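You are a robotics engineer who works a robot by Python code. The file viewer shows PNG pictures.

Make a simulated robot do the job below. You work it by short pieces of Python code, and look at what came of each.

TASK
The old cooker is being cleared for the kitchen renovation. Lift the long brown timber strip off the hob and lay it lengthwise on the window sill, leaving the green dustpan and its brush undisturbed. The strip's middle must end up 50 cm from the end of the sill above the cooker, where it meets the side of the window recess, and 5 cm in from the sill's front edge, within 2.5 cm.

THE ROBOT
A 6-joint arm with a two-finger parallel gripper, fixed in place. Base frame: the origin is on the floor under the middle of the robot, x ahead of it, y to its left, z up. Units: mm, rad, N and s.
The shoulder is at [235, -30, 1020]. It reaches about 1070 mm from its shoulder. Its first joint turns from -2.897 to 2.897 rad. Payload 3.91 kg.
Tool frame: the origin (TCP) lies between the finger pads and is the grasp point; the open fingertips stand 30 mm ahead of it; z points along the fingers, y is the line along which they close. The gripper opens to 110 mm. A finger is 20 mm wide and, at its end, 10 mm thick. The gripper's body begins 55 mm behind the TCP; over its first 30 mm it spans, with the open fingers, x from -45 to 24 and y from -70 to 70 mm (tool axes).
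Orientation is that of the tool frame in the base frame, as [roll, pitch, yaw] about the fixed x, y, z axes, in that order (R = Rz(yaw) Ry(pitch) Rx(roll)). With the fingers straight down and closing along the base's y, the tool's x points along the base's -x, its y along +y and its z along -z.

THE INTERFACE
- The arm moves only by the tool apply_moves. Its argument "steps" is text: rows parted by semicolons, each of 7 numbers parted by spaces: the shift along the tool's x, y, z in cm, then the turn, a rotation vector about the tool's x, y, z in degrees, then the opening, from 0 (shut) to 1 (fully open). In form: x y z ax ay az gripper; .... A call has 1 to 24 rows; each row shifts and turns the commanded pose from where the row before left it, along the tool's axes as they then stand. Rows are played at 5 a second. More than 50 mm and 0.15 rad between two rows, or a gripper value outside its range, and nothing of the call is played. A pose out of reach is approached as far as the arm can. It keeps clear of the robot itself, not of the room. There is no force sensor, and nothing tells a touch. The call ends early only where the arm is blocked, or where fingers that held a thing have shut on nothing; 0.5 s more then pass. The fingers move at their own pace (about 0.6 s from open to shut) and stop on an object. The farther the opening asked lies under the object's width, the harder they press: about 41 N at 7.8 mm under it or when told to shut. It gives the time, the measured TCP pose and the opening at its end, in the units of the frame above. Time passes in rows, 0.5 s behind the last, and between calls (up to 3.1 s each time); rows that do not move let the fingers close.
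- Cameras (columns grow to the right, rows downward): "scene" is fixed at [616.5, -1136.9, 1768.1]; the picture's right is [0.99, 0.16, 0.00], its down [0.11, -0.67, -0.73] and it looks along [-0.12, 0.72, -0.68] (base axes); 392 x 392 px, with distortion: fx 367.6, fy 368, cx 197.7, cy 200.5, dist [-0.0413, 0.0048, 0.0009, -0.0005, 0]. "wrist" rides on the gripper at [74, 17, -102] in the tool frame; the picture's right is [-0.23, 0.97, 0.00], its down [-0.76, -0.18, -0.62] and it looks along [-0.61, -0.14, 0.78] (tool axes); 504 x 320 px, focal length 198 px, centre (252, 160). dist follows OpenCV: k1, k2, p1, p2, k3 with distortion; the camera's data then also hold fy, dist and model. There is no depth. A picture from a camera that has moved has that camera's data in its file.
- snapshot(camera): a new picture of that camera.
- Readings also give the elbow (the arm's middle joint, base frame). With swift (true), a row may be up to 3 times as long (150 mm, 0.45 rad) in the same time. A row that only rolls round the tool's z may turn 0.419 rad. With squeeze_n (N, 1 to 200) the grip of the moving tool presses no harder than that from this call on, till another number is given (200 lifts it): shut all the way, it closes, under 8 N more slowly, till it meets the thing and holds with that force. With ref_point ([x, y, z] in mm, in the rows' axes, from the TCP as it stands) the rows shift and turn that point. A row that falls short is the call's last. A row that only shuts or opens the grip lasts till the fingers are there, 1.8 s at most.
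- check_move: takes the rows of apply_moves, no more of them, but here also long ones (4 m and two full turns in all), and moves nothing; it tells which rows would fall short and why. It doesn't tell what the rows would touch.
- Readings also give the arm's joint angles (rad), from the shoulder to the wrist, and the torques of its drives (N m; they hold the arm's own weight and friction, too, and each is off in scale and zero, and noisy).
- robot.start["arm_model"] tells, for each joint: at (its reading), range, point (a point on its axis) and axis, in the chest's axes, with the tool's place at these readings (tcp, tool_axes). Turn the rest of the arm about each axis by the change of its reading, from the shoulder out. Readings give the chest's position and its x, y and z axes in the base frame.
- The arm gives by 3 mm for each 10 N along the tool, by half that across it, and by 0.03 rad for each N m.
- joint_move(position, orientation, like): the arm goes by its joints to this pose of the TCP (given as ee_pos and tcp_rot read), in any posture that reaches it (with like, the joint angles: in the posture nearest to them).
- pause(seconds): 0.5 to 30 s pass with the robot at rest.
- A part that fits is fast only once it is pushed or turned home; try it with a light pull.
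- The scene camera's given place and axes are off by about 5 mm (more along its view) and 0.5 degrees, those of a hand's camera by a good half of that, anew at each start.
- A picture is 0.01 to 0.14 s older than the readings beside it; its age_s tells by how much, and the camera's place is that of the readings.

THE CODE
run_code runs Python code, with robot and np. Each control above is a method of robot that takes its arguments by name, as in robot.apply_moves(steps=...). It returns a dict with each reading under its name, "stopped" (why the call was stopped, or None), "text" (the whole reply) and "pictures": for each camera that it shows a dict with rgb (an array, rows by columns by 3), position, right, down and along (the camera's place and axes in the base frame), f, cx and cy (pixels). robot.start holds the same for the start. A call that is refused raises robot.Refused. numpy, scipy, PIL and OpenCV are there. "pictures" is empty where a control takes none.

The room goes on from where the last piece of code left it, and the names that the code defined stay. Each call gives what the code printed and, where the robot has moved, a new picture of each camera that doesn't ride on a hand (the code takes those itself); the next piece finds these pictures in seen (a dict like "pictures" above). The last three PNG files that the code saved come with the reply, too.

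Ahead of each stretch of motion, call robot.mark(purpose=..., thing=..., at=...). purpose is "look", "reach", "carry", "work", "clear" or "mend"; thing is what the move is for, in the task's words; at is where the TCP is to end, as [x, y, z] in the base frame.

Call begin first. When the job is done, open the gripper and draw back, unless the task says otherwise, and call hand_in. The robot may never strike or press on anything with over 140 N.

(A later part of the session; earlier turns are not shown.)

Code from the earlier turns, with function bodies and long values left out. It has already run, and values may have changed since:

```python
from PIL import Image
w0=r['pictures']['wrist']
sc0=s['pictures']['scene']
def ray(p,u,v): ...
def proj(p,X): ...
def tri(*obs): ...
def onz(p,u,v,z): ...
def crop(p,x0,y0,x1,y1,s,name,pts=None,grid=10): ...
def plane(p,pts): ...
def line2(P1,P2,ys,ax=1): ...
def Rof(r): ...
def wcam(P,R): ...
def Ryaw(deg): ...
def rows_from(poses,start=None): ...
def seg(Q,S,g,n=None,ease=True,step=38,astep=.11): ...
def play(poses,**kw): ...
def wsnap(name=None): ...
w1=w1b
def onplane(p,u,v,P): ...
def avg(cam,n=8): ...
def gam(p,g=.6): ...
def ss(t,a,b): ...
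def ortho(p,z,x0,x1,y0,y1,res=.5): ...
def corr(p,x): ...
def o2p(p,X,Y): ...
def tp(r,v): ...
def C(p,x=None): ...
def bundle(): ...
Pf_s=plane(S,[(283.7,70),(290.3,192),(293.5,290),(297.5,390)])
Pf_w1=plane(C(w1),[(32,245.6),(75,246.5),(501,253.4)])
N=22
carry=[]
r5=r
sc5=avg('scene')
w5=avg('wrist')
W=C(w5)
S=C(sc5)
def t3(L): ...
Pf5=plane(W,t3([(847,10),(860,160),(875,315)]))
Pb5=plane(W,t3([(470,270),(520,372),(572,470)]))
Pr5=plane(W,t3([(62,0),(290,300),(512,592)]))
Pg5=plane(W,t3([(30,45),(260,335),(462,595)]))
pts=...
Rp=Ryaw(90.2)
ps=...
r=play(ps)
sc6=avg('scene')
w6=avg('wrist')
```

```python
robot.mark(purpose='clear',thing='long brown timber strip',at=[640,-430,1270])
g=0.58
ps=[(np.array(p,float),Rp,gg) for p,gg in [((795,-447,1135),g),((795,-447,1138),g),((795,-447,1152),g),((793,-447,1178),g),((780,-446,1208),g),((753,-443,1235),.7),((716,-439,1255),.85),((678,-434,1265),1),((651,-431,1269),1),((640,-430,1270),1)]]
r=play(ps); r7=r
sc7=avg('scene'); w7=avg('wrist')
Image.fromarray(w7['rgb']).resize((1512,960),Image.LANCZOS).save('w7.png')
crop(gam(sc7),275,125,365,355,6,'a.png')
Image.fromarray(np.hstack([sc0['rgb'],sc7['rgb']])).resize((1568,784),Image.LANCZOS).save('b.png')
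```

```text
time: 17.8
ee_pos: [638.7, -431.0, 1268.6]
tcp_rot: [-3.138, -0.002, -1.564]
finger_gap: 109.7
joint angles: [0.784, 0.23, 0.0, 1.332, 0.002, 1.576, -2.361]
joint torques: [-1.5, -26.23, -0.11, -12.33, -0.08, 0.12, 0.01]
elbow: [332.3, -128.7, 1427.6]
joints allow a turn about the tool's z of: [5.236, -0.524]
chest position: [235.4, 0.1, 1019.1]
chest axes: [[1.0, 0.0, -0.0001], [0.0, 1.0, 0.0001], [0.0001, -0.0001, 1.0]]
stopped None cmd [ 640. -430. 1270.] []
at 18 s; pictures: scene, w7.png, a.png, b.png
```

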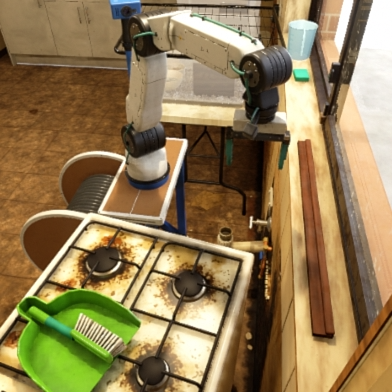

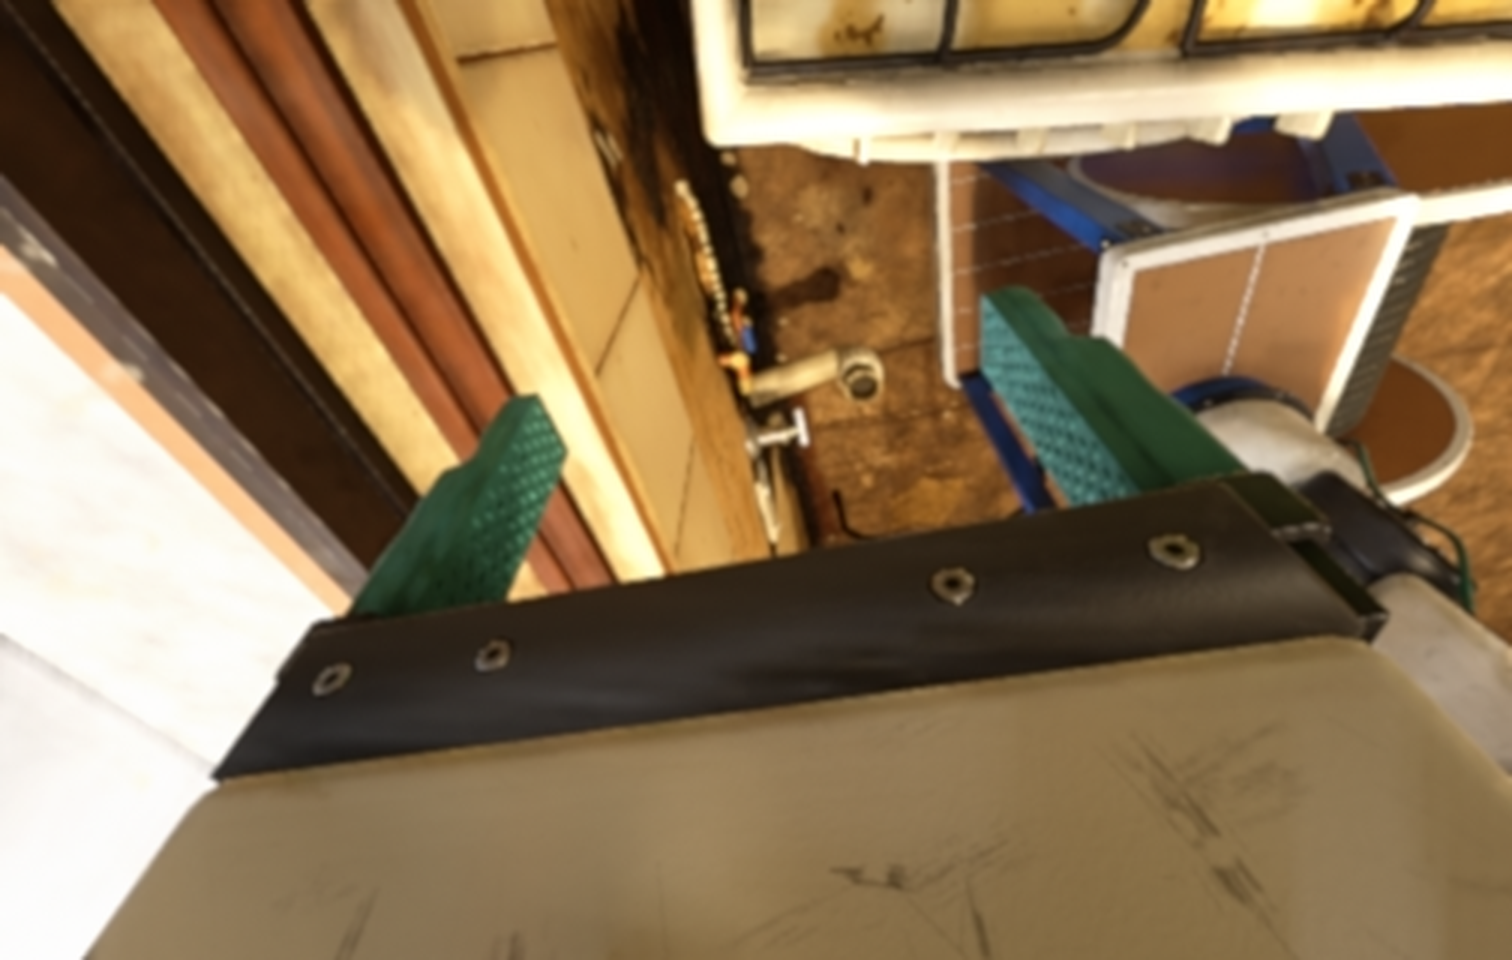

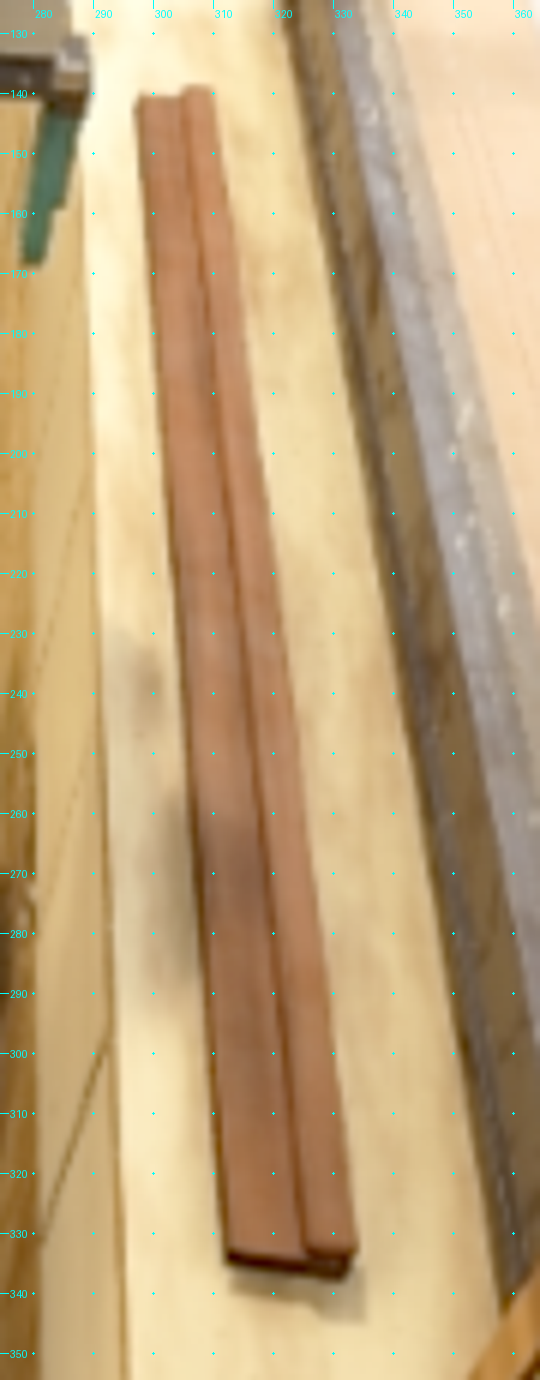

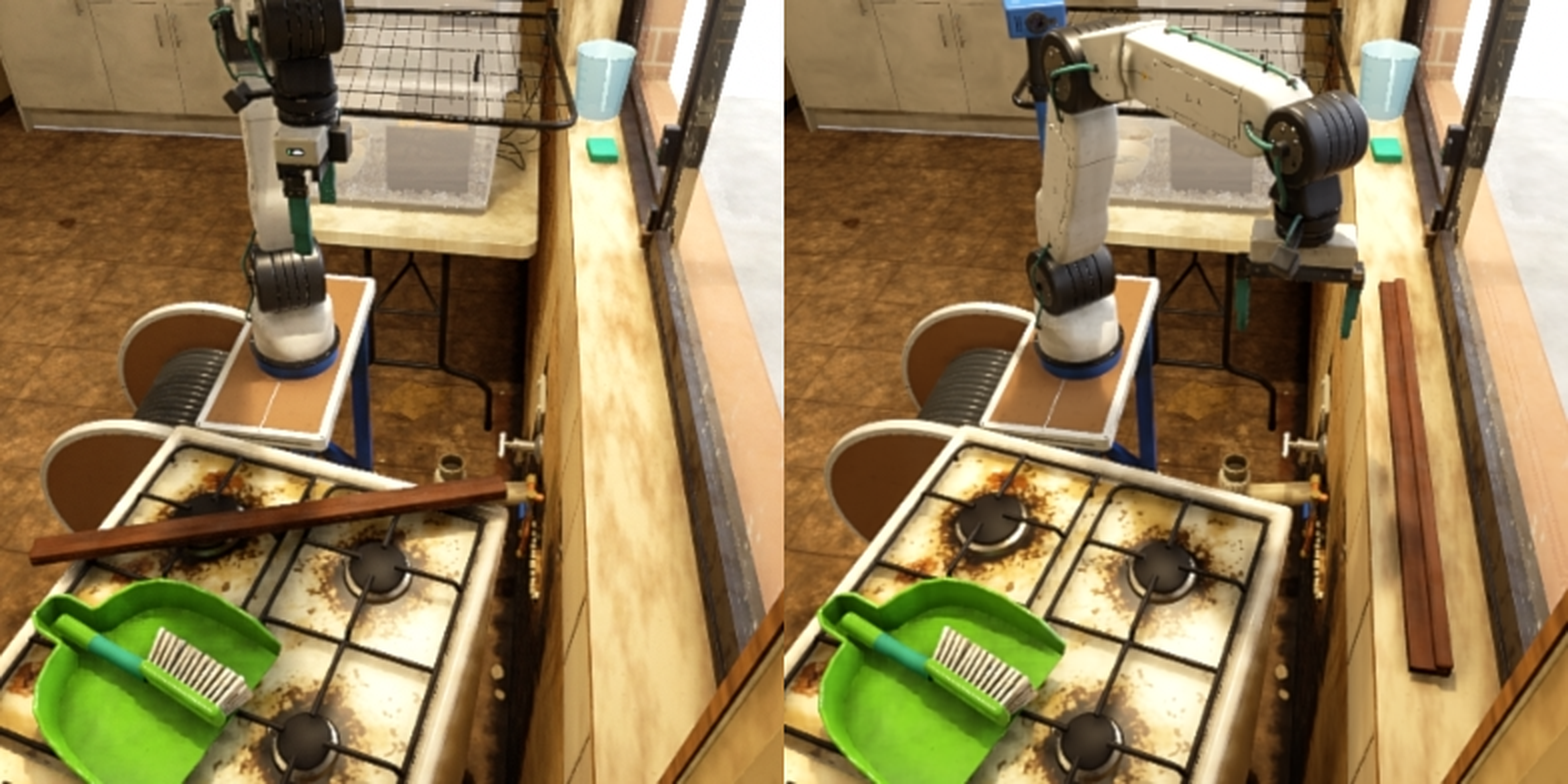

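```python
S=C(sc7);zs=1106
c=np.array([onz(S,297.3,140.3,zs+8),onz(S,310,138.8,zs+18),onz(S,311.8,335.8,zs),onz(S,332,337.6,zs)])
m=c.mean(0);print(c.round(0),m.round(1))
fe=line2(Pf_s,(np.array([0,0,1.]),zs),[m[1]])[0]
W=C(w6);print('edge wrist',[onz(W,u,v,zs).round(1) for u,v in t3([(948,10),(953,400)])])
cor=onz(C(w1),31.5,246.2,zs);cor2=onz(C(w1),56,266,zs)
print('corner',cor,cor2,'from end',m[1]-cor[1],'in from edge',m[0]-fe[0])
```

```text
[[ 774. -116. 1114.]
 [ 812. -117. 1124.]
 [ 778. -774. 1106.]
 [ 816. -772. 1106.]] [ 794.6 -444.9 1112.5]
edge wrist [array([ 745.4, -509.6, 1106. ]), array([ 746. , -428.5, 1106. ])]
corner [ 745.74772488 -945.86103529 1106.        ] [ 845.16968612 -948.79950538 1106.        ] from end 500.9847290073292 in from edge 49.19792660226551
at 18 s; pictures: none, as the robot has not moved
```

Request:
hand_in()

```text
Handed in.
```

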